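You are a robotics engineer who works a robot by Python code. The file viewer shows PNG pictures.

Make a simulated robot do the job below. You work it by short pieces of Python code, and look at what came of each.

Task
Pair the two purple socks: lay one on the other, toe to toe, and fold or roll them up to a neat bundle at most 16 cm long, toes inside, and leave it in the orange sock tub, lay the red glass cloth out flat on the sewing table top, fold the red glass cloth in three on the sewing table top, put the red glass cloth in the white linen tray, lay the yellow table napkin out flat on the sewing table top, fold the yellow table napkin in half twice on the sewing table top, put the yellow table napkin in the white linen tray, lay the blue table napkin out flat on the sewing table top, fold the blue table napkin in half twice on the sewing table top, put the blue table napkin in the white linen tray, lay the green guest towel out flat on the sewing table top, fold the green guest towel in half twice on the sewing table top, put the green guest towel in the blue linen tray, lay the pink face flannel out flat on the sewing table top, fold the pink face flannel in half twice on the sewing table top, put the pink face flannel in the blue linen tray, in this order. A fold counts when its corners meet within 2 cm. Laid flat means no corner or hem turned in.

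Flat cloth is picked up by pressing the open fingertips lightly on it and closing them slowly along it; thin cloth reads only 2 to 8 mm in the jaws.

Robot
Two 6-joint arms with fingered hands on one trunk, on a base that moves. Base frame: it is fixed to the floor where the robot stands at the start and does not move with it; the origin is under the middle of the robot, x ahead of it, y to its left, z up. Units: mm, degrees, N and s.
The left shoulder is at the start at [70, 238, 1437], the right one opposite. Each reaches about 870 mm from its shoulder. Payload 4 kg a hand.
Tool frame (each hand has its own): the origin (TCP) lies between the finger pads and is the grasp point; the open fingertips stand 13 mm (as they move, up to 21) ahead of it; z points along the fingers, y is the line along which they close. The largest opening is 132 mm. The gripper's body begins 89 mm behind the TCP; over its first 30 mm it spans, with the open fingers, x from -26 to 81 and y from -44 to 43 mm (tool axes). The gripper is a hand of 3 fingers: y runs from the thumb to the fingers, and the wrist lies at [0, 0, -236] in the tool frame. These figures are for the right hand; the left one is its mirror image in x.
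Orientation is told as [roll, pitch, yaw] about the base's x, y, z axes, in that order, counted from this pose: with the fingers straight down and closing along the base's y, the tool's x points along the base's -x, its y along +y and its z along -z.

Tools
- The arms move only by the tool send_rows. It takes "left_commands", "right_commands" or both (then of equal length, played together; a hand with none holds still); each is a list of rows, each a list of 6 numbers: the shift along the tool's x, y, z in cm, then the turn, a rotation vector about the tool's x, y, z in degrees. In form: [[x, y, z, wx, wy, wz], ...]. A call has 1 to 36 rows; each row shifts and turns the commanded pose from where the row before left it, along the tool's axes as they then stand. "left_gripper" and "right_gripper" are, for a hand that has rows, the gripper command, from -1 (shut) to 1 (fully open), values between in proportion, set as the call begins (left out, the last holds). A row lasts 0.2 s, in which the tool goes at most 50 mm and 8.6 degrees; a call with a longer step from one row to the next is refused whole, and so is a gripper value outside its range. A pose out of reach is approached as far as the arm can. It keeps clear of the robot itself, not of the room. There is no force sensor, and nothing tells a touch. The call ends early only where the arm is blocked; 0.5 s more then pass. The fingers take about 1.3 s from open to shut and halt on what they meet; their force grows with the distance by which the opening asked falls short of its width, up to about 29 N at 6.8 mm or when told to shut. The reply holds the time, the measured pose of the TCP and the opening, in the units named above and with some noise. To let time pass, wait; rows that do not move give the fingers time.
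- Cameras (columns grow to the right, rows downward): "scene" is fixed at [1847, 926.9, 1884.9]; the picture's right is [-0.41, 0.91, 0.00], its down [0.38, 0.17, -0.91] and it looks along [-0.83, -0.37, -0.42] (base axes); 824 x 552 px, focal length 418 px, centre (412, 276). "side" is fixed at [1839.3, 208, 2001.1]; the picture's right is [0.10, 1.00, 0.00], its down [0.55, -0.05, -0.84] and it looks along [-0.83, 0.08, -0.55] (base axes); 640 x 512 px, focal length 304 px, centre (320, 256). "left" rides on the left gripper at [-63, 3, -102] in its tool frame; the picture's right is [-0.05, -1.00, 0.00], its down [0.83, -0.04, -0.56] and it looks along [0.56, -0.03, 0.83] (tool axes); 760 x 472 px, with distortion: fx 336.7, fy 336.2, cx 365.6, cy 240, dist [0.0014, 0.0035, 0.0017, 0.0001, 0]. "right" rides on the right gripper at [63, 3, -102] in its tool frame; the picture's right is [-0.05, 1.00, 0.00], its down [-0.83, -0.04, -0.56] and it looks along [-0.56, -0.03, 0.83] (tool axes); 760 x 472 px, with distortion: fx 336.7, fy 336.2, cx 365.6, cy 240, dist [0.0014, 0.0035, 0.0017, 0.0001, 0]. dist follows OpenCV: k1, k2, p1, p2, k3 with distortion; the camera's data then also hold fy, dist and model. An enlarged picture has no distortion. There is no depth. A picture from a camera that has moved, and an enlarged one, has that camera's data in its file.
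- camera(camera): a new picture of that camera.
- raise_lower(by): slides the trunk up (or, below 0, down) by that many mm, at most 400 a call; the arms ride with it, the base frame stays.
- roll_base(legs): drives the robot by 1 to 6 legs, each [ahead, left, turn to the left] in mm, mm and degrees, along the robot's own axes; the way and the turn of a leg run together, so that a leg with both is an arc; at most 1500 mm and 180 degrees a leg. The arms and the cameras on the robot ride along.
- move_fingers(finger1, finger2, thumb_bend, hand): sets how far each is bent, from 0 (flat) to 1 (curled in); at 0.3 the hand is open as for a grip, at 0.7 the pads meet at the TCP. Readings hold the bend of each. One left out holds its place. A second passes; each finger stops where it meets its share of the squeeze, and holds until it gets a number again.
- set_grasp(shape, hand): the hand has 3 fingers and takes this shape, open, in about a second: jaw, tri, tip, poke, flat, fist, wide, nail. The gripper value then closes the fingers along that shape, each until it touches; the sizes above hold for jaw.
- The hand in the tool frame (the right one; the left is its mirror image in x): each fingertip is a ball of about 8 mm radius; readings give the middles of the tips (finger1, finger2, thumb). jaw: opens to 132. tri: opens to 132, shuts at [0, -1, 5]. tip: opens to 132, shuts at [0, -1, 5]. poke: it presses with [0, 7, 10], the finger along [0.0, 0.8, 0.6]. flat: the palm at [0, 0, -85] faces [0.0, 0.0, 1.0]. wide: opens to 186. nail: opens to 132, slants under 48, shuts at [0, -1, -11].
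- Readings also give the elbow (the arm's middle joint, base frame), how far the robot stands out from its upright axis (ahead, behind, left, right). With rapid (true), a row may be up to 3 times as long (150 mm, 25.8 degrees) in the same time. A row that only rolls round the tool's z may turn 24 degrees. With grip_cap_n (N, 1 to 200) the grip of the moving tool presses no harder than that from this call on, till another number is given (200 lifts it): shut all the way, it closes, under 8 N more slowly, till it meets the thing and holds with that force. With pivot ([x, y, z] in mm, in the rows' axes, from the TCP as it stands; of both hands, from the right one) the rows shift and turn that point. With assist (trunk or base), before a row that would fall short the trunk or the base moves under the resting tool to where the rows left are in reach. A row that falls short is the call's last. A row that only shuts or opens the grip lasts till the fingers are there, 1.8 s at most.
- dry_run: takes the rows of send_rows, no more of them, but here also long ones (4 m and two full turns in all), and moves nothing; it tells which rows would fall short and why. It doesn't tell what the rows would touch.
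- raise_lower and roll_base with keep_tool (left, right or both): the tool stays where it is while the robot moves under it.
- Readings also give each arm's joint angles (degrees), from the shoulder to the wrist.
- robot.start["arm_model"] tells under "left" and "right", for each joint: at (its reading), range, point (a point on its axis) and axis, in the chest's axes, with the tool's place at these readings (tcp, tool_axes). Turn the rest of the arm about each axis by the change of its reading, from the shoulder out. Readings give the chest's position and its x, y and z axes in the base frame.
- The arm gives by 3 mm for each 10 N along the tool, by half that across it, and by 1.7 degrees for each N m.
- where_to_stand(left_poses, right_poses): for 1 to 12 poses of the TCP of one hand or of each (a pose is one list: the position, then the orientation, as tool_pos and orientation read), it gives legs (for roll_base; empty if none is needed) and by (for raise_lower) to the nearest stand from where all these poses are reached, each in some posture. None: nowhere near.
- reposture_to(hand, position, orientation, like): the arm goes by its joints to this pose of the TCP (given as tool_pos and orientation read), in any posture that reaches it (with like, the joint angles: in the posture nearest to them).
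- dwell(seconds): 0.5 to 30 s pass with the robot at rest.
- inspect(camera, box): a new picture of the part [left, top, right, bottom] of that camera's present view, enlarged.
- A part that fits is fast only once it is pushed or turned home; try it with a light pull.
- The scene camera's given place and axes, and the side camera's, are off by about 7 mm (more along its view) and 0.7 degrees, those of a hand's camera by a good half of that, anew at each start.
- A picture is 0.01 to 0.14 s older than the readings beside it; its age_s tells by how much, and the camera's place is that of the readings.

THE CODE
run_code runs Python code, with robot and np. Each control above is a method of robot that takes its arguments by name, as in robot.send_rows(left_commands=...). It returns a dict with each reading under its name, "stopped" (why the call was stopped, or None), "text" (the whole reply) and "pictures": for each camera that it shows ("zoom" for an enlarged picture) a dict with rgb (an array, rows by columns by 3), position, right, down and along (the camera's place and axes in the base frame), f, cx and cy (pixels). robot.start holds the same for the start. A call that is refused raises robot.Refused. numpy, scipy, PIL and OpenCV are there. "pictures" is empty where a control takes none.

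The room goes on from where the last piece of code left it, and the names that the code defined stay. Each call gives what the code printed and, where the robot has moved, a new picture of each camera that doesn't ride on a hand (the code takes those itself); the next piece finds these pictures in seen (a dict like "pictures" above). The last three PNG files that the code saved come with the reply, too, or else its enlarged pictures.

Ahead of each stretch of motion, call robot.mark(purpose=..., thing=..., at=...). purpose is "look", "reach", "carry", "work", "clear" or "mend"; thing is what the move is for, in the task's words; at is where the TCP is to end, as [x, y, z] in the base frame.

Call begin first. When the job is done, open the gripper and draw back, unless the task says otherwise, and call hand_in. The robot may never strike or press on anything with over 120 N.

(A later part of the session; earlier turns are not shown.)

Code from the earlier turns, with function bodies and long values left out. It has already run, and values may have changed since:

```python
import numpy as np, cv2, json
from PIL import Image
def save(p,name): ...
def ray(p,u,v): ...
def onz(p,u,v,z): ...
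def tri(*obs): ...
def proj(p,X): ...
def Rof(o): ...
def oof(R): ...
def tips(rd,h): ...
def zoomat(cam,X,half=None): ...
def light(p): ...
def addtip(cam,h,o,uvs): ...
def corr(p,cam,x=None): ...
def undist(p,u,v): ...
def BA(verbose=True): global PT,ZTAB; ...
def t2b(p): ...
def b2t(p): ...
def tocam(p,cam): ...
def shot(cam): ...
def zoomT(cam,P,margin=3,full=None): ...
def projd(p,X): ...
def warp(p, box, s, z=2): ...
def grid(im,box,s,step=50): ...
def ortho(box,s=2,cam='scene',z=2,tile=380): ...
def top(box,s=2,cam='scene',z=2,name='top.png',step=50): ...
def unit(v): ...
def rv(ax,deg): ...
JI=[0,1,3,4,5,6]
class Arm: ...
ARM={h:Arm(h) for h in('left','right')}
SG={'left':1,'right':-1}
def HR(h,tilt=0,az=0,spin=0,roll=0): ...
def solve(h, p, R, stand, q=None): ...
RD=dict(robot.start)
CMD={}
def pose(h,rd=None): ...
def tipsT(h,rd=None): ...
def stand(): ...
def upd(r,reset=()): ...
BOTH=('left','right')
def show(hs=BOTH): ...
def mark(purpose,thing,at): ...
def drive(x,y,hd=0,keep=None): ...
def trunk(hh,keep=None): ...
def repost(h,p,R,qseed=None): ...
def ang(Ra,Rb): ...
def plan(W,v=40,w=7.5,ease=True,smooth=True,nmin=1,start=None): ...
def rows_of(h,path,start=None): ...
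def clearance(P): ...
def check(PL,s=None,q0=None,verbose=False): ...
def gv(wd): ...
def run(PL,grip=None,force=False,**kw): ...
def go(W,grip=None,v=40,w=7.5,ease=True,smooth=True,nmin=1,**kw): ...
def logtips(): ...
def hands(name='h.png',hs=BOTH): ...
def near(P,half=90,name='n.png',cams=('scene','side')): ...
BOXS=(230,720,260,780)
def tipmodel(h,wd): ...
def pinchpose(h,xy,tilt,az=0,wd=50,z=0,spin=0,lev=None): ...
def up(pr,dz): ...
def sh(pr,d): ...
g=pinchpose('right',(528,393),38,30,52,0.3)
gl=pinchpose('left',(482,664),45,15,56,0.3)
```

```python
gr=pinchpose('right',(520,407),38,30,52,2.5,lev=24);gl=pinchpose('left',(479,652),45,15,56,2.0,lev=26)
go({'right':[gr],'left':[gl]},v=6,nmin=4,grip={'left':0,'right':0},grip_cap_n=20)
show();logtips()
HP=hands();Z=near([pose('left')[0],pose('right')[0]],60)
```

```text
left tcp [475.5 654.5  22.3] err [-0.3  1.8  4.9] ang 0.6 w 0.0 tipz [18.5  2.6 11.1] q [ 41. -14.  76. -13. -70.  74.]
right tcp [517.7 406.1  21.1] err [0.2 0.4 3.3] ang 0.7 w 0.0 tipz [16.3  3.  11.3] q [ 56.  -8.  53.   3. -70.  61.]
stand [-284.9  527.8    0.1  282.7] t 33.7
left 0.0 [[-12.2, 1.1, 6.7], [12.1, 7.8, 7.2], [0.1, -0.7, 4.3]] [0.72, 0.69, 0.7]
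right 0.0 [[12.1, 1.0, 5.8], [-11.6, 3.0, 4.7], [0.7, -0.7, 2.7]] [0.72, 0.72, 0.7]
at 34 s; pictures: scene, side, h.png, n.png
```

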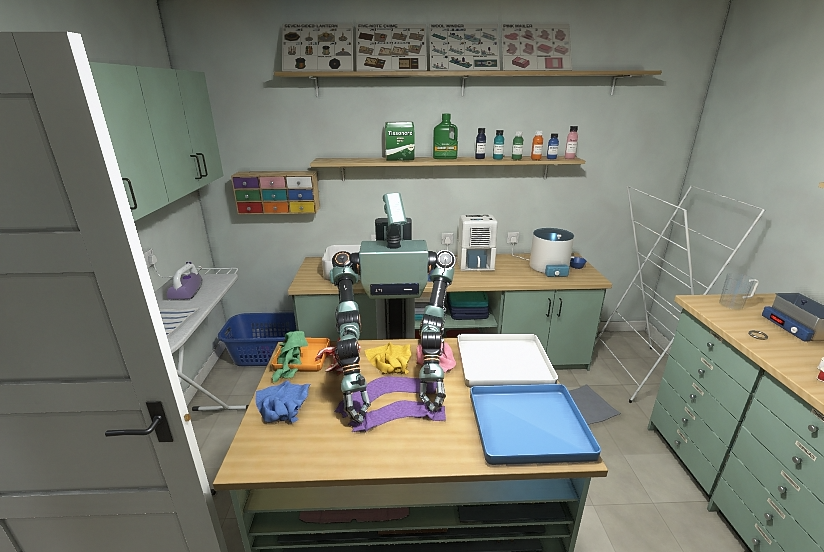

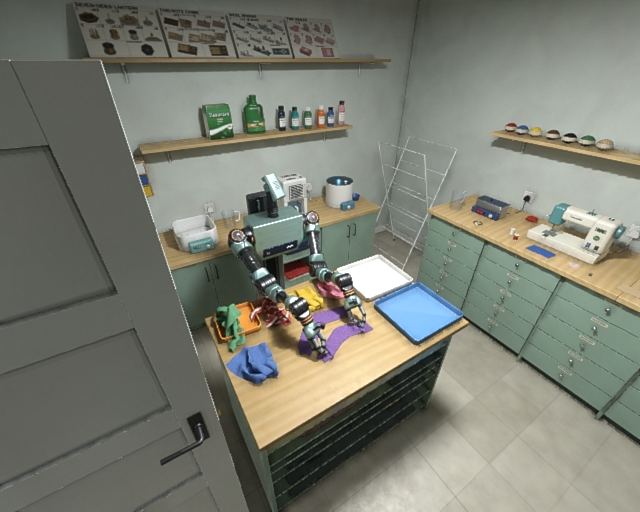

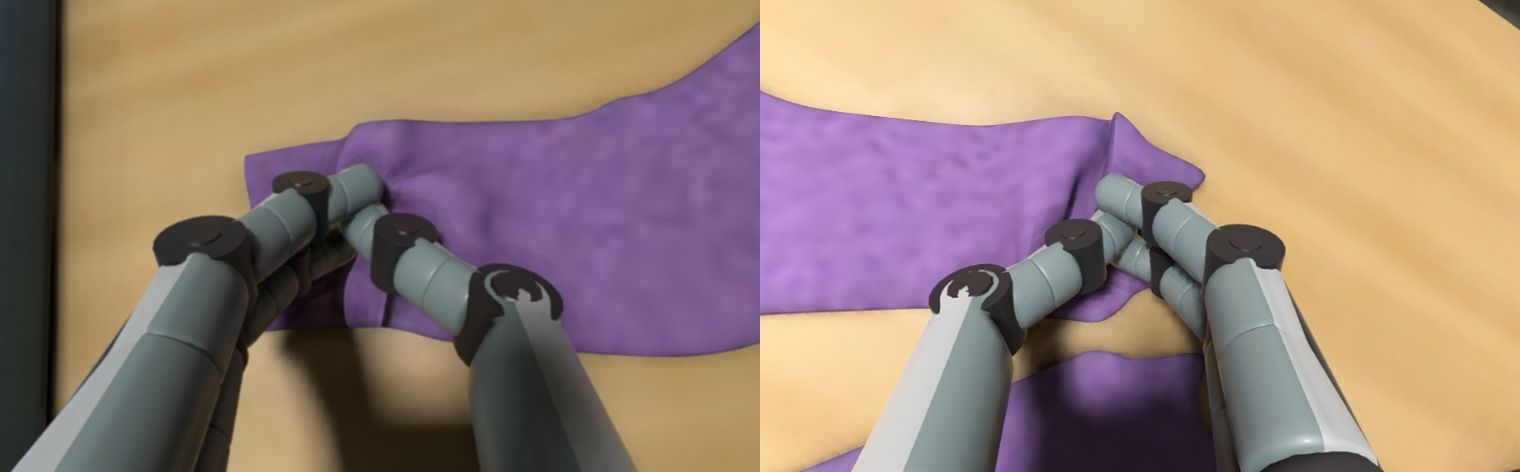

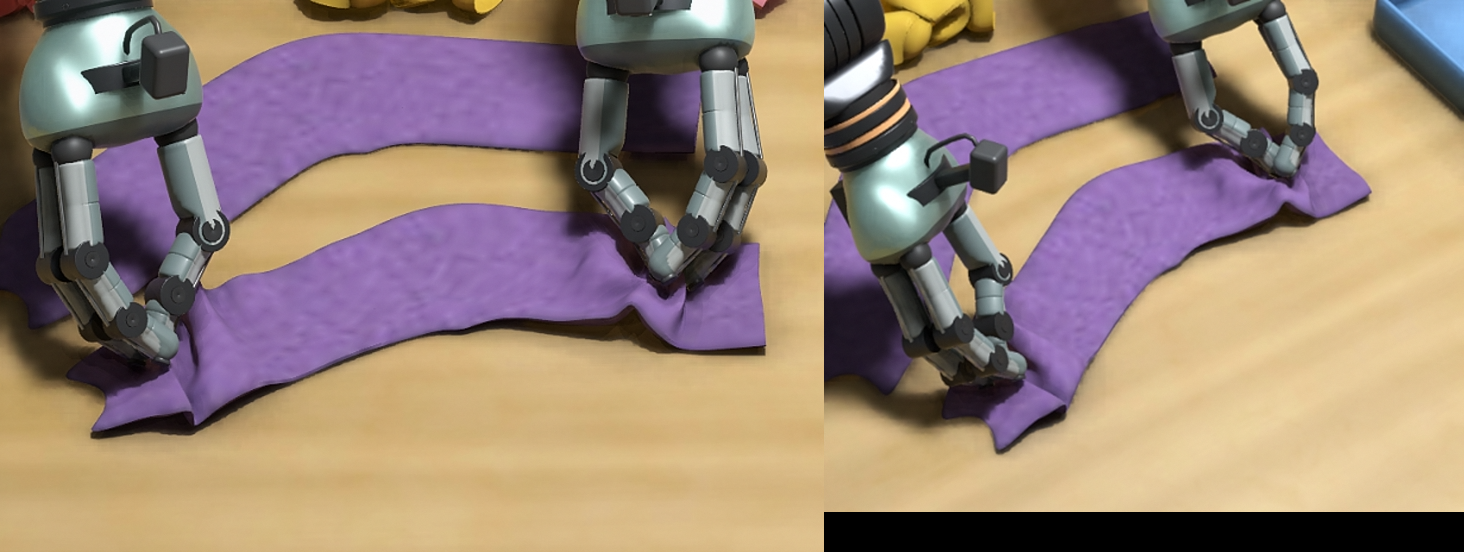

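```python
mark('carry','purple socks',[490,530,60])
go({'right':[sh(CMD['right'],(-6,3,42))],'left':[sh(CMD['left'],(-6,-3,42))]},v=12)
show();logtips()
HP=hands();Z=near([pose('left')[0],pose('right')[0]],70)
```

```text
left tcp [469.9 648.8  60.2] err [ 0.1 -0.8  0.8] ang 0.3 w 0.0 tipz [56.9 40.4 49. ] q [ 43. -15.  80. -13. -76.  73.]
right tcp [513.3 409.3  58.9] err [ 1.9  0.5 -0.9] ang 0.4 w 0.0 tipz [55.  40.8 48.4] q [ 58.  -8.  57.   2. -76.  62.]
stand [-282.3  527.     0.1  282.4] t 35.8
left 0.0 [[-12.0, 2.5, 6.0], [12.1, 7.8, 7.2], [-0.3, -1.9, 4.4]] [0.72, 0.7, 0.7]
right 0.0 [[12.7, 3.3, 5.5], [-11.6, 3.0, 4.7], [0.4, -2.5, 3.0]] [0.72, 0.72, 0.7]
at 37 s; pictures: scene, side, h.png, n.png
```

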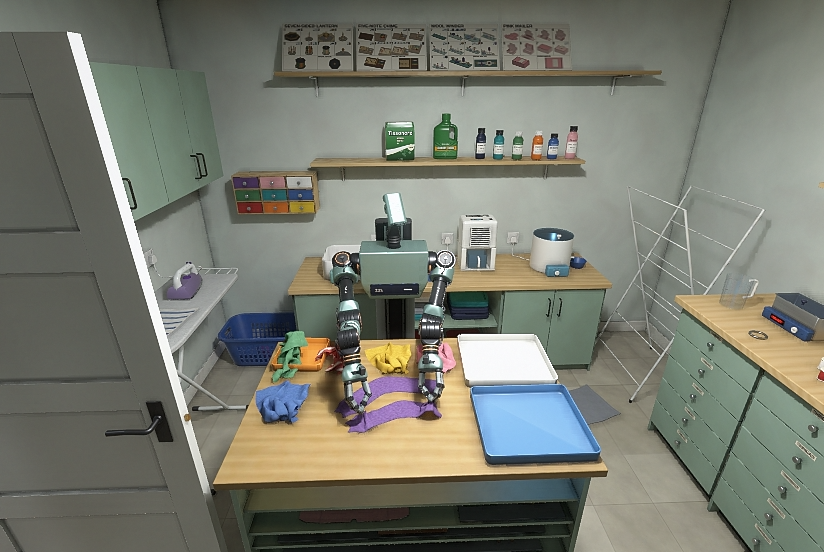

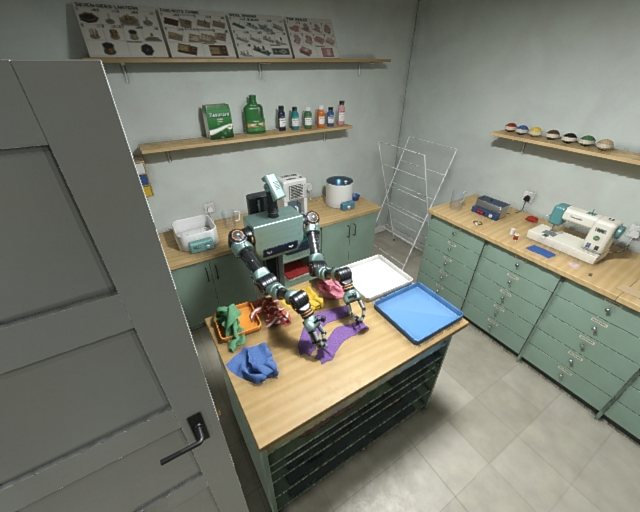

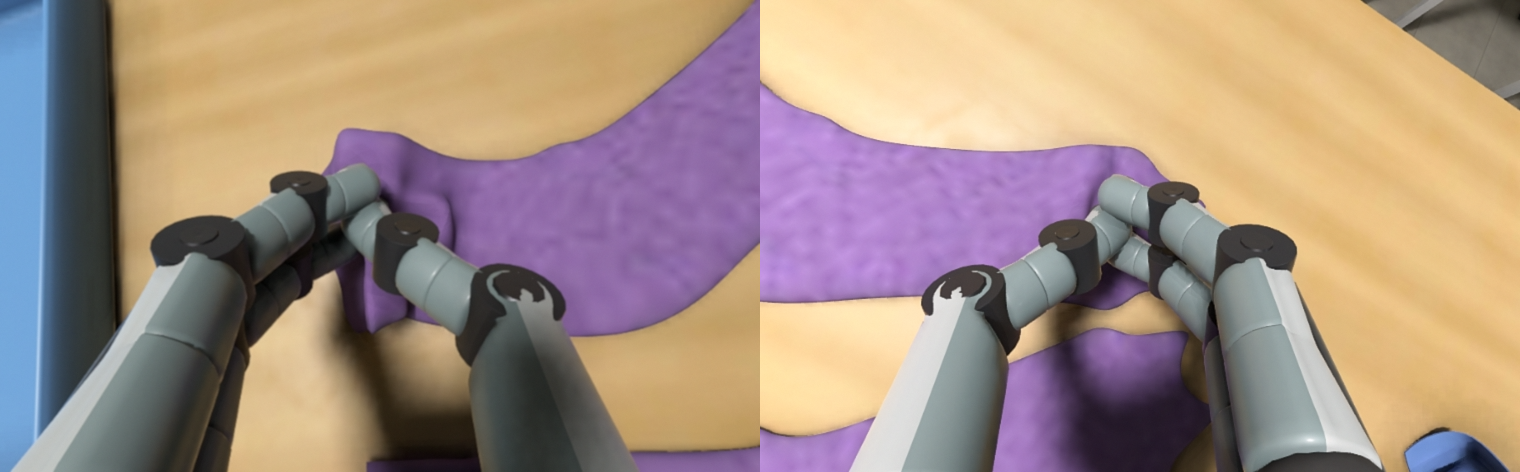

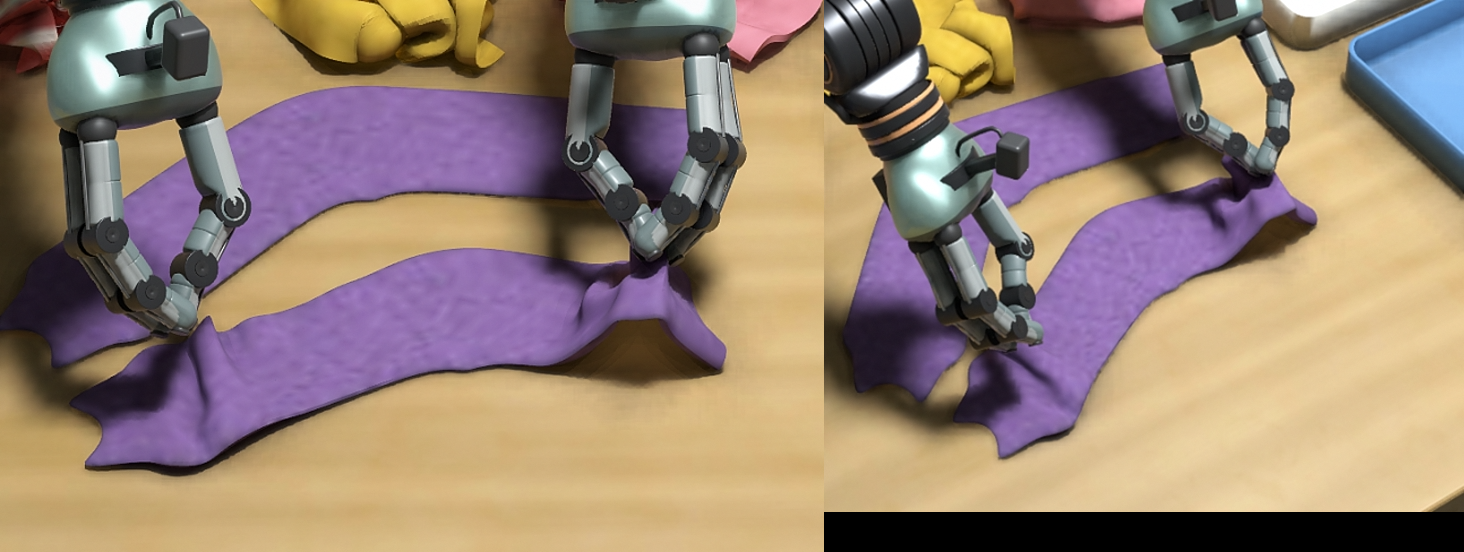

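```python
def top2(box,s=2,z=2,name='top.png',step=25):
    a=grid(ortho(box,s,'scene',z),box,s,step);b=grid(ortho(box,s,'side',z),box,s,step)
    Image.fromarray(np.hstack([a,b])).save(name)
top2((420,620,300,500),3,z=5)
```

```text
at 39 s; pictures: top.png
```

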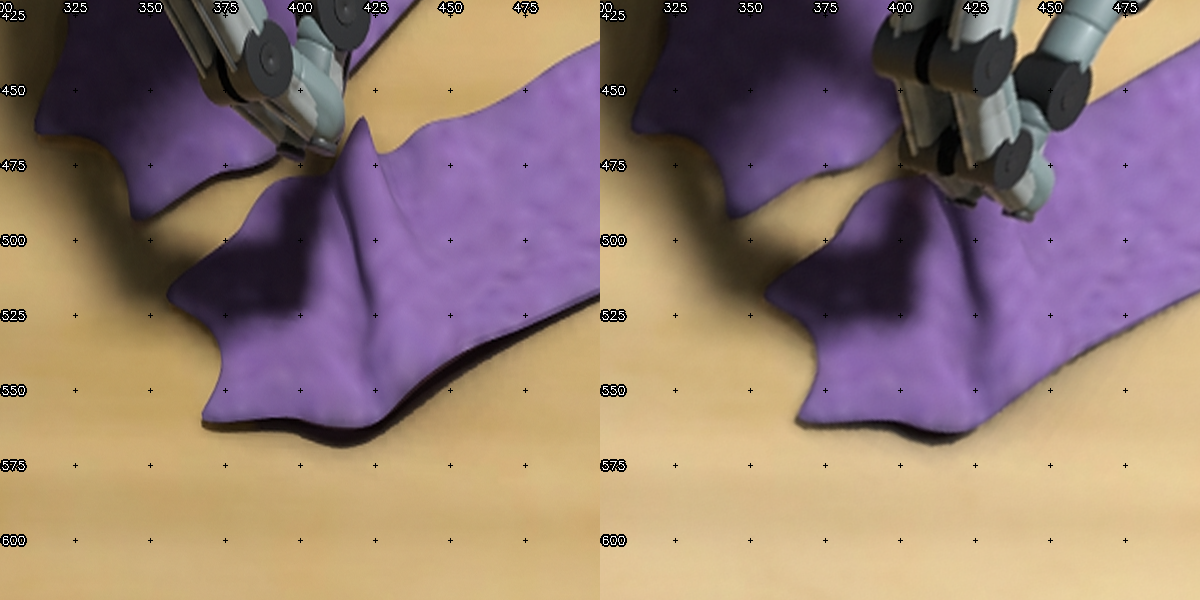

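```python
def mintilt(h,xy,az,lev=8,s=None,qmin=14,t0=0):
    s=stand() if s is None else s
    for t in range(t0,62,2):
        g=pinchpose(h,xy,t,az,lev=lev);q,e,P=solve(h,g[0],g[1],s)
        if e<.5 and q[2]>qmin: return t,q.round(),round(clearance(P))
for xy in ((500,421),(510,423)):
    for az in (10,20,30): print(xy,az,mintilt('right',xy,az))
```

```text
(500, 421) 10 (24, array([ 72., -15.,  24., -19., -73.,  93.]), 163)
(500, 421) 20 (22, array([ 72., -13.,  25., -13., -74.,  81.]), 162)
(500, 421) 30 (20, array([ 76., -12.,  18.,  -7., -72.,  70.]), 177)
(510, 423) 10 (26, array([ 75., -15.,  17., -19., -68.,  94.]), 166)
(510, 423) 20 (24, array([ 74., -13.,  20., -13., -69.,  81.]), 170)
(510, 423) 30 (24, array([ 70., -12.,  28.,  -8., -72.,  68.]), 152)
at 39 s; pictures: none, as the robot has not moved
```

```python
def closing(h,xy,tilt,az,wd,z,anchor=0,n=None,rate=4.8,levmin=5,zend=None):
    """poses while the fingers close slowly. anchor: +1 thumb stays put, -1 fingers stay put, 0 both move"""
    n=int(np.ceil(wd/rate))+1 if n is None else n;out=[]
    zend=z+1.0 if zend is None else zend
    for i in range(n):
        wi=max(wd-rate*(i+1),0)
        R=HR(h,tilt,az);yv=R[:2,1]/np.linalg.norm(R[:2,1])
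        c=np.array(xy,float)-anchor*yv*(wd-wi)/2
        out.append(pinchpose(h,c,tilt,az,z=z+(zend-z)*(1-wi/wd),lev=max(wi,levmin)))
    return out
def pinch(spec,firm=True):
    n=max(int(np.ceil(s['wd']/4.8))+1 for s in spec.values())
    run({h:closing(h,n=n,**s) for h,s in spec.items()},grip={h:0 for h in spec},grip_cap_n=7)
    if firm: run({h:[CMD[h]]*2 for h in spec},grip={h:0 for h in spec},grip_cap_n=200)
def at(h,s): return pinchpose(h,s['xy'],s['tilt'],s['az'],z=s['z'],lev=s['wd']-3)
sR=dict(xy=(505,422),tilt=24,az=18,wd=48,z=0.5)
g=at('right',sR)
mark('mend','purple socks',g[0])
go({'right':[up(g,28),g]},grip={'right':48},v=[8,8],w=4,grip_cap_n=200)
show(('right',))
pinch({'right':sR})
show(('right',));logtips()
HP=hands(hs=('right',));Z=near([pose('right')[0]],70)
```

```text
right tcp [507.7 425.4  19.2] err [4.4 4.  4. ] ang 0.7 w 47.6 tipz [14.6  4.1  4.9] q [ 74. -11.  23.  -5. -72.  82.]
stand [-282.6  527.9    0.1  283.1] t 42.0
right tcp [507.3 422.5  19.6] err [4.2 0.5 3.5] ang 0.6 w 0.0 tipz [13.1  3.   6.7] q [ 71. -15.  28. -17. -73.  83.]
stand [-282.4  527.8    0.1  283. ] t 45.2
left 0.0 [[-12.0, 2.5, 6.0], [12.1, 7.8, 7.2], [-0.3, -1.9, 4.4]] [0.72, 0.7, 0.7]
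right 0.0 [[12.3, 4.2, 5.1], [-12.8, 4.9, 5.4], [0.5, -8.4, 3.4]] [0.71, 0.71, 0.7]
at 46 s; pictures: scene, side, h.png, n.png
```

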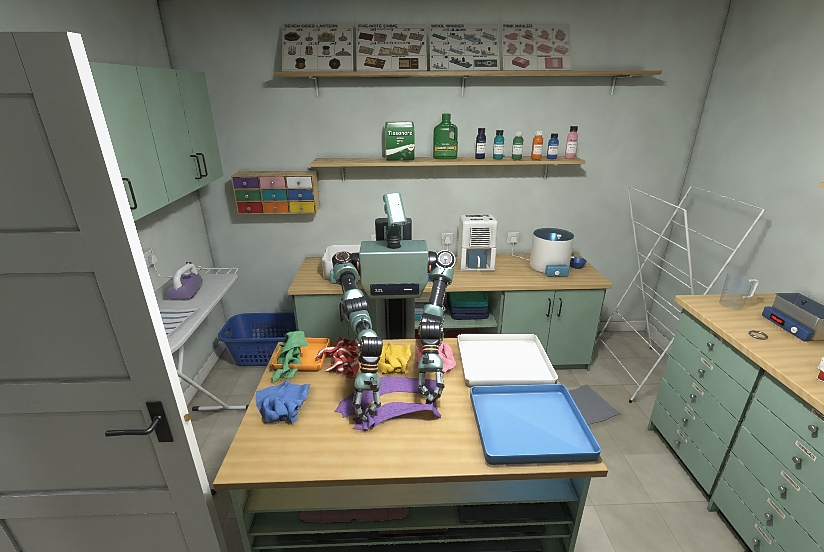

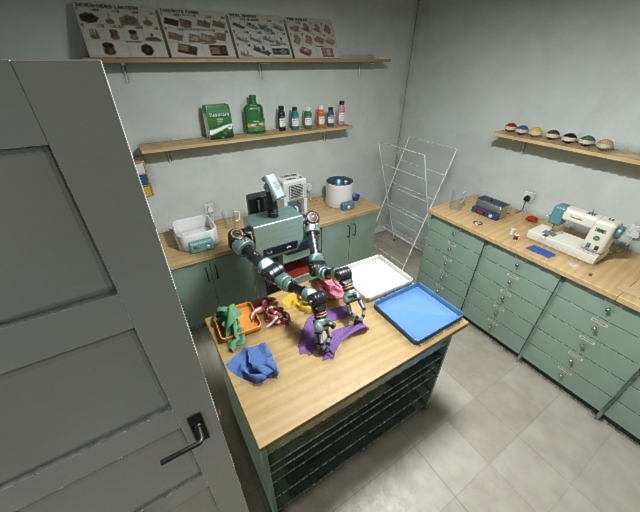

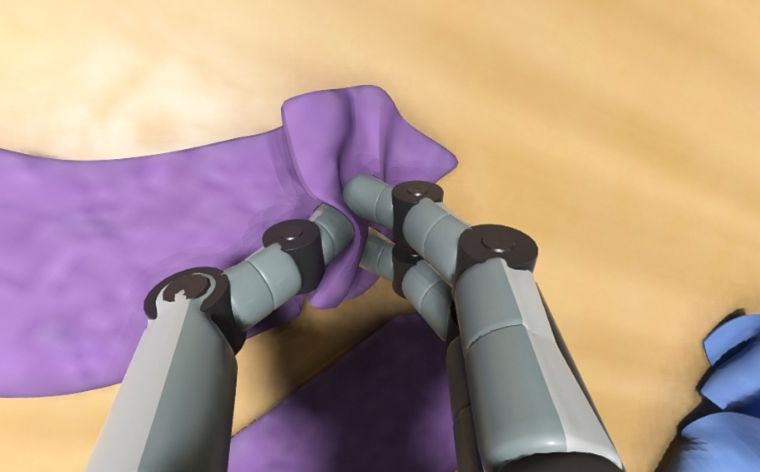

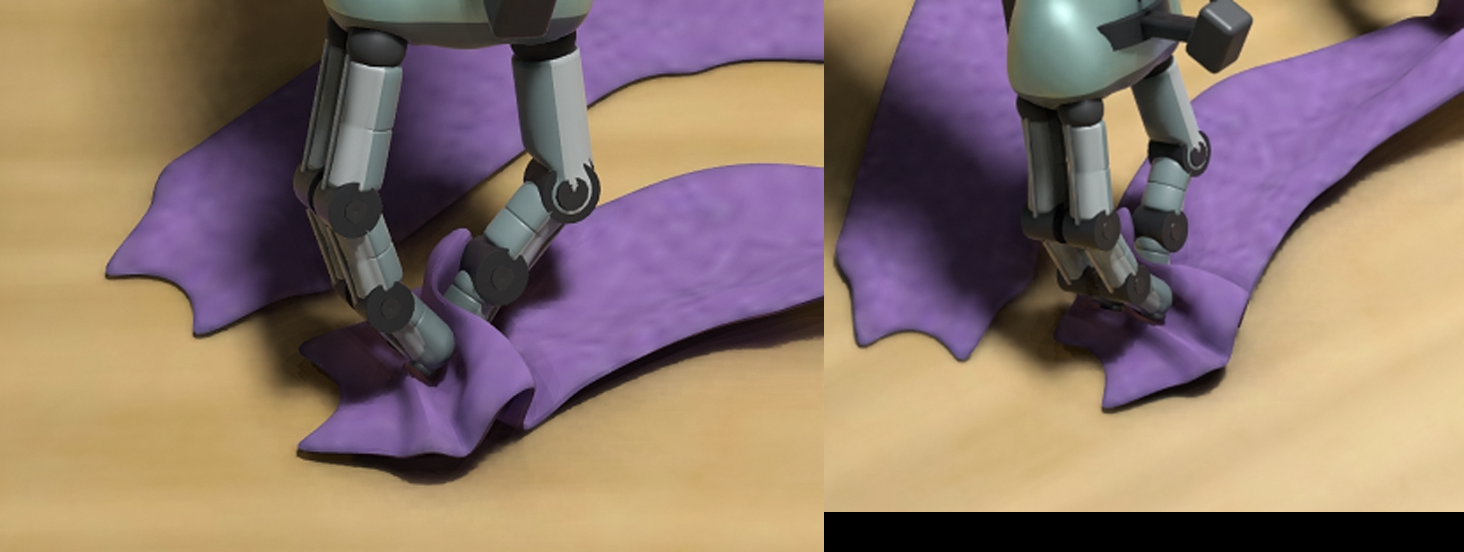

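```python
mark('carry','purple socks',[420,520,150])
go({'right':[([488,425,62],HR('right',20,25,0,6))],'left':[([455,640,62],HR('left',34,10,0,8))]},v=14,w=4)
trunk(380)
show();logtips()
Z=near([pose('left')[0],pose('right')[0],[450,520,30]],80)
```

```text
left tcp [456.1 639.8 157.4] err [0. 0. 0.] ang 0.0 w 0.0 tipz [151.4 137.4 145.7] q [ 51. -17.  72. -18. -88.  83.]
right tcp [491.5 426.4 157. ] err [0. 0. 0.] ang 0.0 w 0.0 tipz [148.9 140.1 145.1] q [ 76. -12.  28.  -3. -83.  74.]
stand [-281.4  528.6    0.1  378.9] t 49.0
left 0.0 [[-12.0, 2.5, 6.0], [12.2, 7.2, 7.6], [-0.3, -1.9, 4.4]] [0.72, 0.7, 0.7]
right 0.0 [[12.3, 4.2, 5.1], [-12.8, 4.9, 5.4], [0.5, -8.4, 3.4]] [0.71, 0.72, 0.7]
at 49 s; pictures: scene, side, n.png
```

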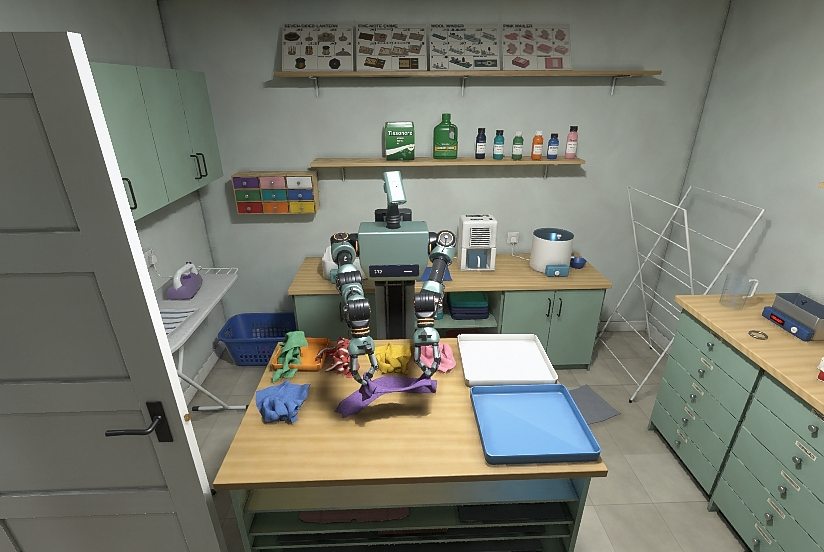

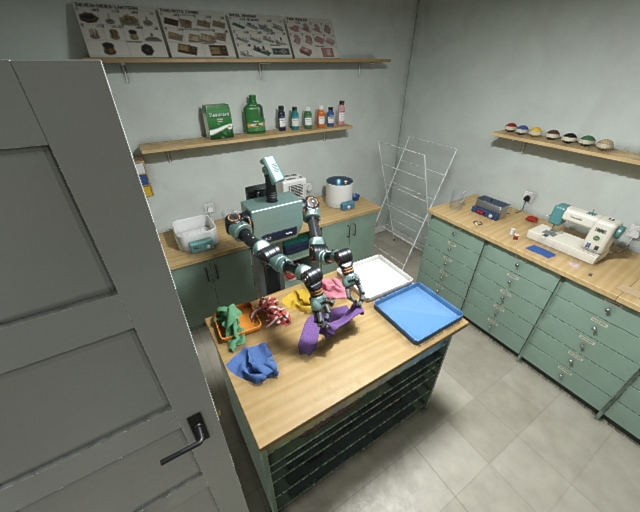

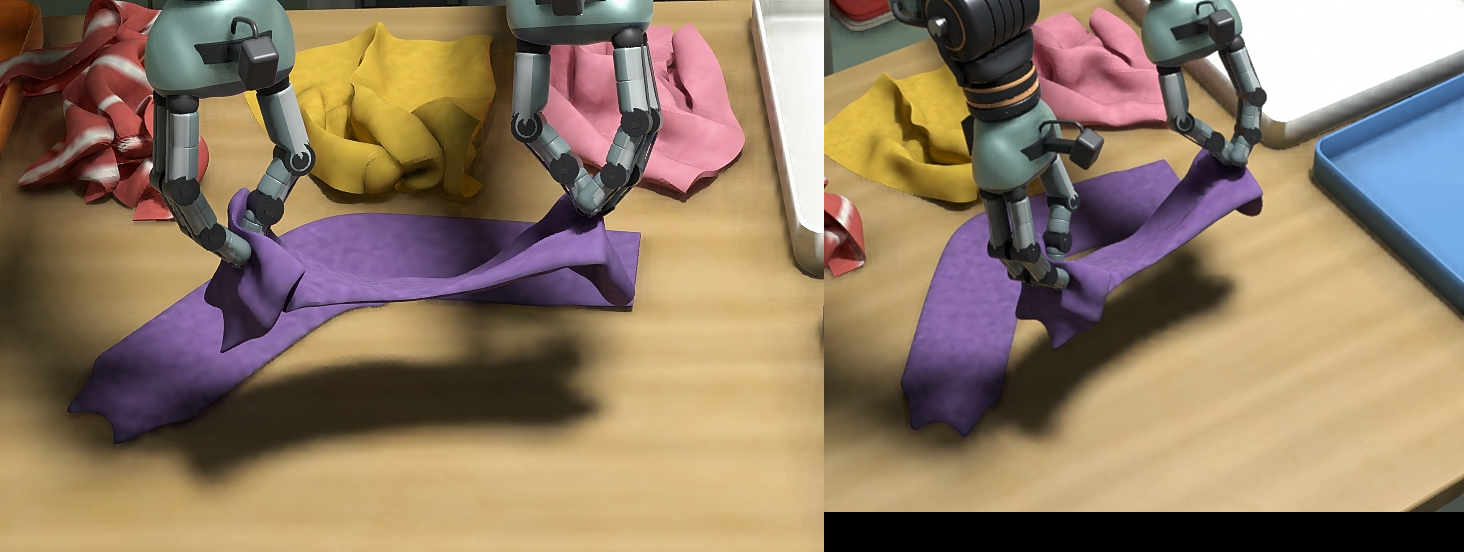

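```python
tR=pinchpose('right',(392,398),24,40,z=7,lev=8);tL=pinchpose('left',(334,622),38,8,z=7,lev=12)
mark('carry','purple socks',[363,510,30])
go({'right':[sh(tR,(-5,6,85)),sh(tR,(-12,4,40)),sh(tR,(0,0,10))],'left':[sh(tL,(-5,0,85)),sh(tL,(-12,0,40)),sh(tL,(0,0,10))]},v=[28,16,10],w=5)
show()
top2((230,520,280,730),1.6,z=6,step=50)
Z=near([pose('left')[0],pose('right')[0],[300,490,10]],70)
```

```text
left rows 13 ikerr 159.0 clear 75 margin 0 maxdq 8 min|q5| 70 q [ 13. -23.  99. -41. -70.  71.]
Traceback (most recent call last):
  File "code27", line 4, in <module>
    go({'right':[sh(tR,(-5,6,85)),sh(tR,(-12,4,40)),sh(tR,(0,0,10))],'left':[sh(tL,(-5,0,85)),sh(tL,(-12,0,40)),sh(tL,(0,0,10))]},v=[28,16,10],w=5)
    ~~^^^^^^^^^^^^^^^^^^^^^^^^^^^^^^^^^^^^^^^^^^^^^^^^^^^^^^^^^^^^^^^^^^^^^^^^^^^^^^^^^^^^^^^^^^^^^^^^^^^^^^^^^^^^^^^^^^^^^^^^^^^^^^^^^^^^^^^^^^^^^
  File "code15", line 71, in go
    def go(W,grip=None,v=40,w=7.5,ease=True,smooth=True,nmin=1,**kw): return run(plan(W,v,w,ease,smooth,nmin),grip,**kw)
                                                                             ~~~^^^^^^^^^^^^^^^^^^^^^^^^^^^^^^^^^^^^^^^^
  File "code15", line 58, in run
    assert ok,'path fails my check'
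           ^^
AssertionError: path fails my check
at 49 s; pictures: none, as the robot has not moved
```

```python
def feas(h,pr,s=None):
    s=stand() if s is None else s
    q,e,P=solve(h,pr[0],pr[1],s);rg=ARM[h].rng
    return round(e,1),round(float(np.min(np.minimum(q-rg[:,0],rg[:,1]-q)))),round(clearance(P)),q.round().tolist()
for t in (10,15,20,25,30):
    print(t,[feas('left',sh(pinchpose('left',(334,622),t,a,z=7,lev=30),(-12,0,20))) for a in (8,16)])
print(feas('right',tR))
```

```text
10 [(np.float64(0.0), 1, 104, [36.0, -22.0, 79.0, -23.0, -106.0, 85.0]), (np.float64(0.0), 2, 102, [36.0, -21.0, 80.0, -21.0, -106.0, 77.0])]
15 [(np.float64(12.7), 0, 94, [32.0, -23.0, 85.0, -26.0, -102.0, 82.0]), (np.float64(0.2), 0, 94, [32.0, -23.0, 86.0, -23.0, -102.0, 75.0])]
20 [(np.float64(35.9), 0, 87, [28.0, -23.0, 90.0, -29.0, -97.0, 80.0]), (np.float64(18.2), 0, 87, [27.0, -23.0, 91.0, -25.0, -98.0, 72.0])]
25 [(np.float64(57.7), 0, 85, [23.0, -23.0, 95.0, -32.0, -92.0, 77.0]), (np.float64(34.5), 0, 85, [23.0, -23.0, 96.0, -26.0, -93.0, 70.0])]
30 [(np.float64(76.9), 0, 82, [19.0, -23.0, 99.0, -33.0, -86.0, 75.0]), (np.float64(47.9), 0, 82, [19.0, -23.0, 100.0, -26.0, -87.0, 67.0])]
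(np.float64(0.0), 11, 81, [34.0, -12.0, 79.0, -6.0, -87.0, 50.0])
at 49 s; pictures: none, as the robot has not moved
```

```python
def margin(h,pr,s,q0=None):
    q,e,P=solve(h,pr[0],pr[1],s,q0);rg=ARM[h].rng.copy();rg[2,0]=14
    m=np.minimum(q-rg[:,0],rg[:,1]-q)*np.array([1,2,.7,1,1,1])
    return min(m.min(),(clearance(P)-10)/3,abs(q[4])-5)-(e if e>.5 else 0)
def beststand(poses,xs=(-282,-320,-360,-400),ys=None,hs=(300,380,460),hd=(0,),top=4):
    s0=stand();ys=[s0[1]+d for d in(-60,-30,0,30,60)] if ys is None else ys;out=[]
    for x in xs:
        for y in ys:
            for a in hd:
                for hh in hs:
                    m=1e9
                    for h,pr in poses:
                        m=min(m,margin(h,pr,(x,y,a,hh)))
                        if m<-5: break
                    out.append((round(float(m),1),x,round(y),a,hh))
    out.sort(reverse=True);return out[:top]
tL=pinchpose('left',(334,622),28,10,z=7,lev=14)
print(beststand([('left',tL),('right',tR),('left',sh(tL,(-12,0,40))),('right',sh(tR,(0,0,80)))],hs=(380,),top=8))
```

```text
[(14.9, -360, 469, 0, 380), (9.2, -320, 469, 0, 380), (7.0, -360, 499, 0, 380), (2.2, -282, 469, 0, 380), (-0.5, -400, 559, 0, 380), (-0.6, -320, 499, 0, 380), (-1.7, -360, 529, 0, 380), (-5.1, -400, 529, 0, 380)]
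at 49 s; pictures: none, as the robot has not moved
```

```python
mark('carry','purple socks',[363,510,30])
drive(-345,478,0)
show()
go({'right':[sh(tR,(-5,6,85)),sh(tR,(-12,4,40)),sh(tR,(0,0,10))],'left':[sh(tL,(-5,0,85)),sh(tL,(-12,0,40)),sh(tL,(0,0,10))]},v=[28,16,10],w=5)
show()
top2((230,520,280,730),1.6,z=6,step=50)
Z=near([pose('left')[0],pose('right')[0],[300,490,10]],70)
```

```text
left tcp [394.4 590.5 157.9] err [0. 0. 0.] ang 0.0 w 0.0 tipz [151.9 139.  146.2] q [ 51. -17.  72. -18. -88.  83.]
right tcp [429.  377.5 157.7] err [0. 0. 0.] ang 0.0 w 0.0 tipz [149.5 140.8 145.8] q [ 76. -11.  28.  -3. -83.  74.]
stand [-344.5  480.6    0.1  378.7] t 51.2
left tcp [365.5 604.  143.6] err [ 33.7 -18.  111.8] ang 5.0 w 0.0 tipz [137.3 125.1 131.8] q [ 45. -18.  80. -20. -92.  80.]
right tcp [405.7 391.9 139.9] err [ 15.4  -5.2 108.3] ang 10.9 w 0.0 tipz [132.3 123.  127.7] q [ 63. -14.  49.  -7. -89.  68.]
stand [-344.8  480.4    0.1  378.7] t 52.9
at 53 s; pictures: scene, side, top.png, n.png
```

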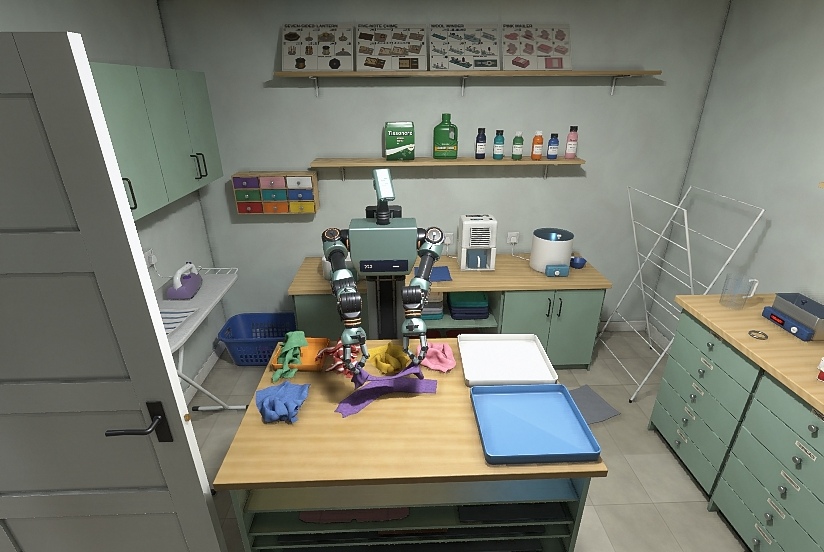

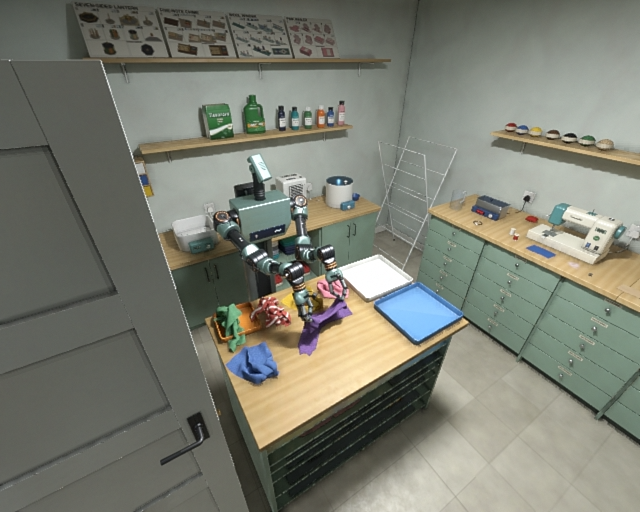

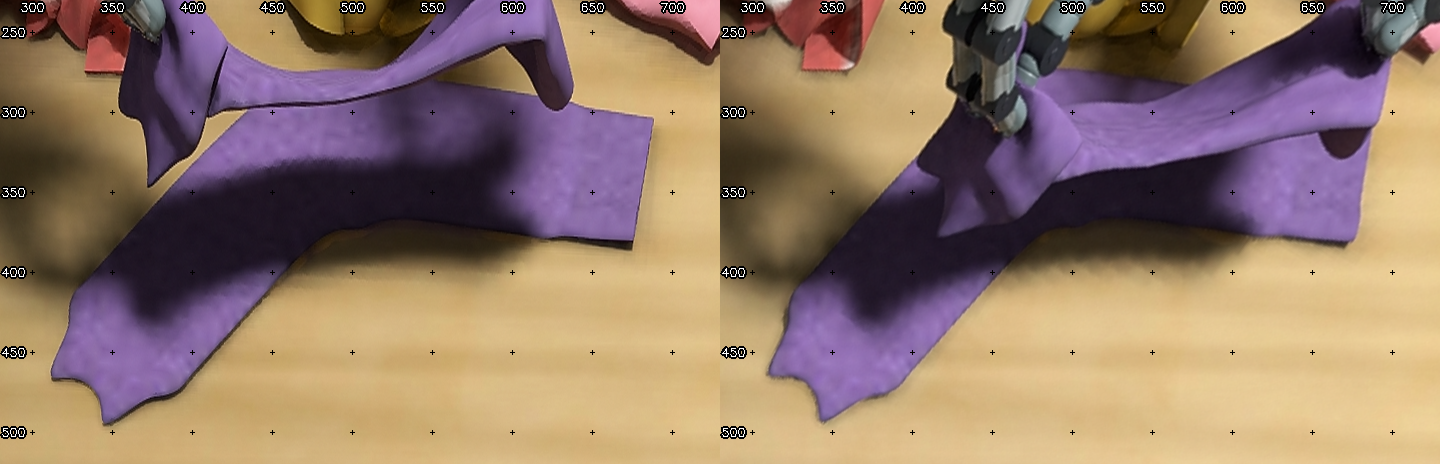

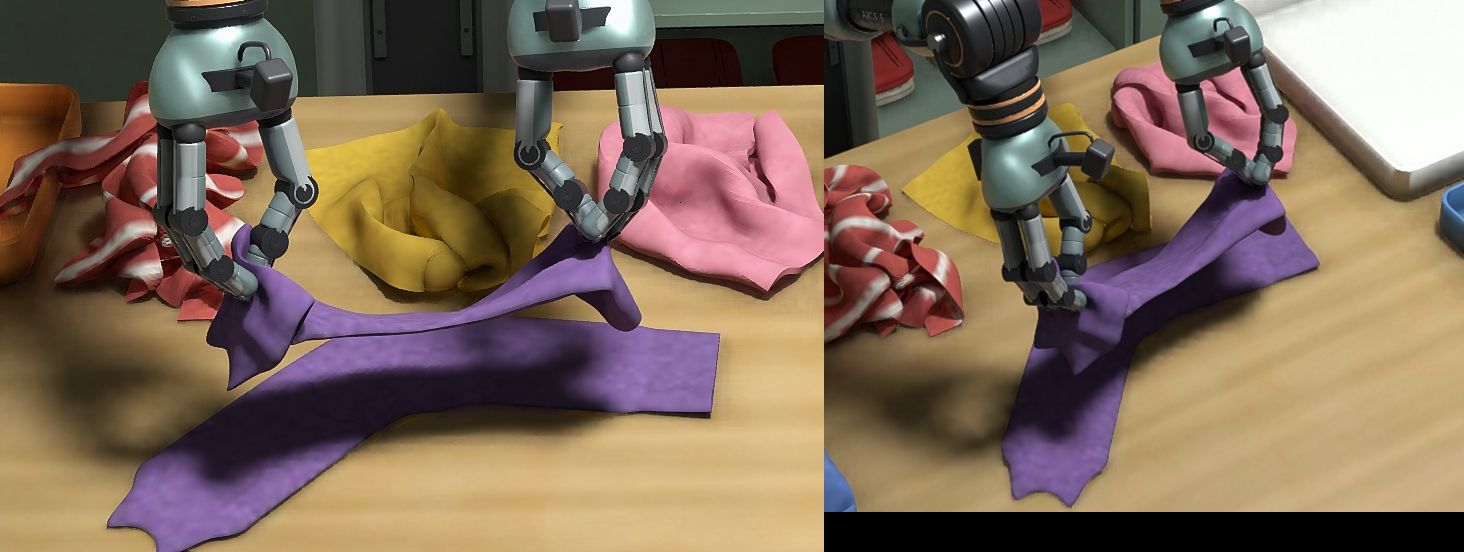

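```python
print(RD['text'])
for h in BOTH:
    p,R=pose(h);print(h,p-236*R[:,2],b2t(RD[h+'_elbow']))
```

```text
clock: 52.9
left_tool_pos: [704.2, 434.7, 992.6]
left_orientation: [10.7, -31.7, 10.7]
left_width: 0.0
left_shape: jaw
left_bend: [0.72, 0.7, 0.7]
left_fingertips: [[-12.0, 2.5, 6.0], [12.9, 6.7, 5.7], [-0.3, -1.9, 4.4]]
left_joint angles: [45.3, -17.8, 0.0, 79.5, -19.9, -91.9, 80.2]
left_elbow: [334.6, 271.4, 1034.6]
left hand out of reach, approached as far as the arm can: row 2 (row 2: the arm would meet the robot's body; short by 9.0 mm and 1.0 degrees)
right_tool_pos: [833.6, 261.9, 988.9]
right_orientation: [9.3, 21.4, -119.8]
right_width: 0.0
right_shape: jaw
right_bend: [0.71, 0.72, 0.7]
right_fingertips: [[12.3, 4.2, 5.1], [-12.8, 4.9, 5.4], [0.5, -8.4, 3.4]]
right_joint angles: [62.9, -14.2, 0.0, 49.3, -7.0, -89.3, 67.6]
right_elbow: [510.2, 27.5, 1115.5]
left joints allow a turn about the tool's z of: [250.0, -90.0]
right joints allow a turn about the tool's z of: [100.0, -240.0]
trunk travel left (down, up): [-674.0, 266.0]
robot x, y, heading: [118.1, 8.1, 26.2]
stands out: [784.0, 259.0, 307.0, 304.0]
chest position: [120.7, 11.3, 1227.7]
chest axes: [[0.898, 0.4399, -0.0038], [-0.4399, 0.898, 0.0001], [0.0034, 0.0016, 1.0]]
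left [236.4 594.1 340.9] [-38.3 619.9 185.6]
right [313.9 375.8 356.7] [ 12.2 323.6 266.5]
at 53 s; pictures: none, as the robot has not moved
```

```python
upd({},BOTH)
def dry(PL):
    return robot.dry_run(**{h+'_commands':rows_of(h,PL[h][:36]) for h in PL})['text']
PL=plan({'right':[sh(tR,(-5,6,85)),sh(tR,(-12,4,40)),sh(tR,(0,0,10))],'left':[sh(tL,(-5,0,85)),sh(tL,(-12,0,40)),sh(tL,(0,0,10))]},v=[28,16,10],w=5)
print(dry(PL))
print(dry({'right':PL['right']}))
# map the shoulder's inward limit against its pitch
def fkT(h,q,s=None):
    s=stand() if s is None else s
    p,R,P,A=ARM[h].fk(np.array(q,float));Rc=rv([0,0,1],s[2]);return Rc@p+np.array([s[0],s[1],s[3]]),Rc@R
qc=np.array(RD['left_joint angles'])[JI]
for q1 in (0,15,30,45,60,75):
    qs=[qc+(np.array([q1,0,70,0,-80,90])-qc)*a for a in (.25,.5,.75,1)]+[np.array([q1,-a,70,0,-80,90]) for a in range(2,24,2)]
    t=dry({'left':[fkT('left',q) for q in qs]});print(q1,t[:260].replace('\n',' | '))
```

```text
left hand would fall short: row 1, 2, 3, 4, 5, 6, 7 (row 1: the arm would meet the robot's body; short by 8.0 mm and 1.0 degrees; the last pose is in reach with the trunk moved by -200.0 mm; with assist the robot looks for a place from which the rows are in reach)
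left fingertips at the last pose, as now bent (base frame): [[680.0, 442.0, 882.0], [658.0, 443.0, 872.0], [670.0, 436.0, 878.0]]
right fingertips at the last pose, as now bent (base frame): [[826.0, 270.0, 880.0], [819.0, 249.0, 871.0], [811.0, 264.0, 874.0]]
every row is in reach
right fingertips at the last pose, as now bent (base frame): [[826.0, 270.0, 880.0], [819.0, 249.0, 871.0], [811.0, 264.0, 874.0]]
0 left hand would fall short: row 10, 11, 12, 13, 14, 15 (row 10: the arm would meet the robot's body; short by 23.0 mm and 2.0 degrees; no clear posture reaches the last pose from here; it does with the base 0.0 mm ahead and -100.0 to the left; it does with the
15 left hand would fall short: row 9, 10, 11, 12, 13, 14, 15 (row 9: the arm would meet the robot's body; short by 6.0 mm and 1.0 degrees; no clear posture reaches the last pose from here; it does with the base -71.0 mm ahead and -71.0 to the left; it does with t
30 left hand would fall short: row 11, 12, 13, 14, 15 (row 11: the arm would meet the robot's body; short by 11.0 mm and 1.0 degrees; no clear posture reaches the last pose from here; it does with the base 0.0 mm ahead and -100.0 to the left; it does with the too
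45 left hand would fall short: row 13, 14, 15 (row 13: the arm would meet the robot's body; short by 4.0 mm and 0.0 degrees; the last pose is in reach with the trunk moved by -200.0 mm; with assist the robot looks for a place from which the rows are in reach) | lef
60 left hand would fall short: row 15 (row 15: the arm would meet the robot's body; short by 13.0 mm and 1.0 degrees; the last pose is in reach with the trunk moved by -50.0 mm; with assist the robot looks for a place from which the rows are in reach) | left finger
75 every row is in reach | left fingertips at the last pose, as now bent (base frame): [[818.0, 327.0, 1339.0], [808.0, 330.0, 1317.0], [812.0, 322.0, 1329.0]]
at 53 s; pictures: scene, side
```

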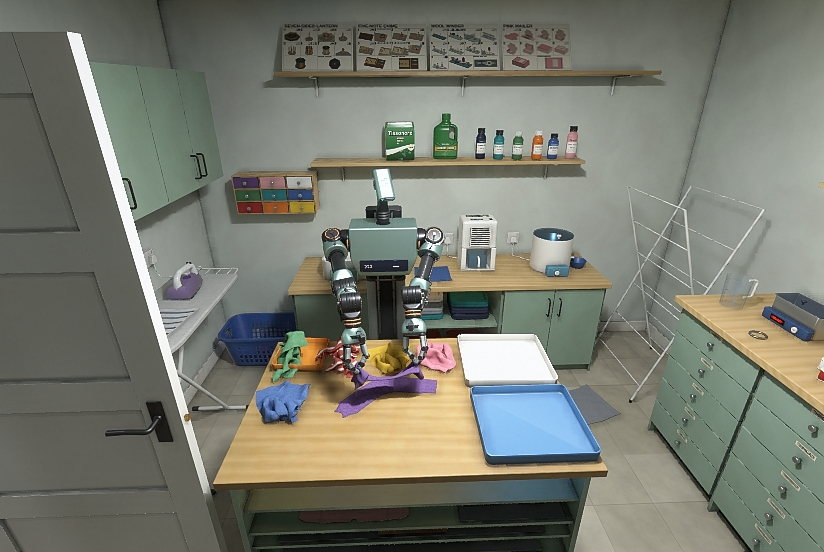

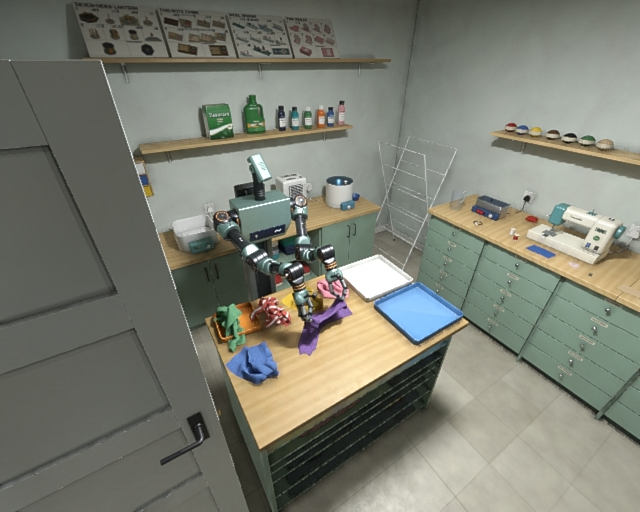

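```python
def j2min(q1): return float(np.interp(q1,[0,15,30,45,60,75],[-9.5,-9.3,-12.5,-17.3,-20.3,-22.5]))
def qmargin(h,q):
    rg=ARM[h].rng.copy();rg[1,0]=j2min(q[0]);rg[2,0]=10
    return np.minimum(q-rg[:,0],rg[:,1]-q)
def margin(h,pr,s,q0=None):
    q,e,P=solve(h,pr[0],pr[1],s,q0)
    m=qmargin(h,q)*np.array([1,2,.6,1,1,1])
    return min(m.min(),(clearance(P)-10)/3,abs(q[4])-5)-(e if e>.5 else 0)
def feas(h,pr,s=None):
    s=stand() if s is None else s
    q,e,P=solve(h,pr[0],pr[1],s)
    return round(float(e),1),round(float(qmargin(h,q).min())),round(clearance(P)),q.round().astype(int).tolist()
def check(PL,s=None,q0=None,verbose=False):
    s=stand() if s is None else s;ok=True;Q={}
    for h,path in PL.items():
        q=np.array(RD[h+'_joint angles'])[JI] if q0 is None else q0[h]
        we=0;cl=1e9;mg=np.full(6,1e9);dq=0;q5=1e9
        for p,R in path:
            q2,e,P=solve(h,p,R,s,q);dq=max(dq,np.abs(q2-q).max());q=q2
            we=max(we,e);cl=min(cl,clearance(P));mg=np.minimum(mg,qmargin(h,q));q5=min(q5,abs(q[4]))
        Q[h]=q
        bad=we>1 or cl<8 or mg.min()<-1
        if bad or verbose: print(h,'rows',len(path),'ikerr %.1f clear %.0f maxdq %.0f min|q5| %.0f'%(we,cl,dq,q5),'margins',mg.round(),'q',q.round())
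        ok&=not bad
    return ok,Q
def run(PL,grip=None,force=False,**kw):
    if not force:
        ok,_=check(PL)
        assert ok,'path fails my check'
    n=len(next(iter(PL.values())))
    for a in range(0,n,36):
        t=dry({h:PL[h][a:a+36] for h in PL})
        assert 'fall short' not in t,t[:700]
        args=dict(kw)
        for h in PL:
            args[h+'_commands']=rows_of(h,PL[h][a:a+36])
            if grip and h in grip and a==0: args[h+'_gripper']=gv(grip[h])
        r=upd(robot.send_rows(**args))
        for h in PL: CMD[h]=PL[h][min(a+36,n)-1]
        if r.get('stopped') or 'out of reach' in r['text'] or 'blocked' in r['text']:
            for h in PL: CMD[h]=pose(h)
            raise RuntimeError('short: '+' | '.join(l for l in r['text'].split('\n') if 'reach' in l or 'block' in l or 'stop' in l))
    return r
PS=[('left',tL),('right',tR),('left',sh(tL,(-12,0,20))),('right',sh(tR,(25,-25,20)))]
print(beststand(PS,xs=(-345,-370,-395),ys=(465,480,495),hs=(280,310,340),top=10))
```

```text
[(3.8, -370, 465, 0, 280), (2.3, -370, 465, 0, 310), (1.2, -370, 465, 0, 340), (-0.2, -370, 480, 0, 280), (-1.6, -370, 480, 0, 310), (-2.2, -345, 465, 0, 280), (-2.6, -370, 480, 0, 340), (-3.8, -345, 465, 0, 310), (-4.0, -370, 495, 0, 280), (-4.8, -345, 465, 0, 340)]
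at 53 s; pictures: none, as the robot has not moved
```

```python
tL=pinchpose('left',(334,622),26,16,z=7,lev=50);tR=pinchpose('right',(392,398),26,40,z=7,lev=30)
PS=[('left',tL),('right',tR),('left',sh(tL,(-12,0,20))),('right',sh(tR,(25,-25,20)))]
print(beststand(PS,xs=(-345,-370),ys=(465,480),hs=(310,340,379),top=12))
```

```text
[(10.2, -370, 480, 0, 310), (10.0, -370, 465, 0, 310), (9.4, -345, 465, 0, 310), (8.9, -370, 480, 0, 340), (8.0, -345, 465, 0, 340), (6.8, -345, 465, 0, 379), (6.8, -370, 465, 0, 340), (4.9, -345, 480, 0, 310), (3.6, -345, 480, 0, 340), (2.5, -345, 480, 0, 379), (0.8, -370, 480, 0, 379), (-16.9, -370, 465, 0, 379)]
at 53 s; pictures: none, as the robot has not moved
```

```python
mark('carry','purple socks',[363,510,30])
PL=plan({'right':[sh(tR,(5,0,95)),sh(tR,(-8,4,42)),sh(tR,(0,0,10))],'left':[sh(tL,(10,-2,95)),sh(tL,(-8,0,42)),sh(tL,(0,0,10))]},v=[25,18,10],w=5)
print(check(PL,verbose=True)[0])
run(PL)
show()
top2((230,520,280,730),1.6,z=6,step=50)
Z=near([pose('left')[0],pose('right')[0],[300,490,10]],70)
```

```text
right rows 10 ikerr 0.0 clear 143 maxdq 5 min|q5| 77 margins [108.   6.  40. 159.  27. 107.] q [ 50. -12.  52.   0. -77.  56.]
left rows 10 ikerr 0.0 clear 104 maxdq 5 min|q5| 88 margins [101.   1.  61. 147.  18.  93.] q [ 35. -12.  78.  -9. -88.  76.]
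True
left tcp [334.8 622.1  32.8] err [ 2.7 -0.6  1. ] ang 0.3 w 0.0 tipz [24.9 14.7 20.8] q [ 36. -12.  79.  -9. -88.  76.]
right tcp [390.7 395.8  30.4] err [ 0.3 -0.9 -1.4] ang 0.2 w 0.0 tipz [23.7 12.6 17.1] q [ 49. -12.  54.   1. -78.  55.]
stand [-344.1  478.8    0.1  379.1] t 56.1
at 56 s; pictures: scene, side, top.png, n.png
```

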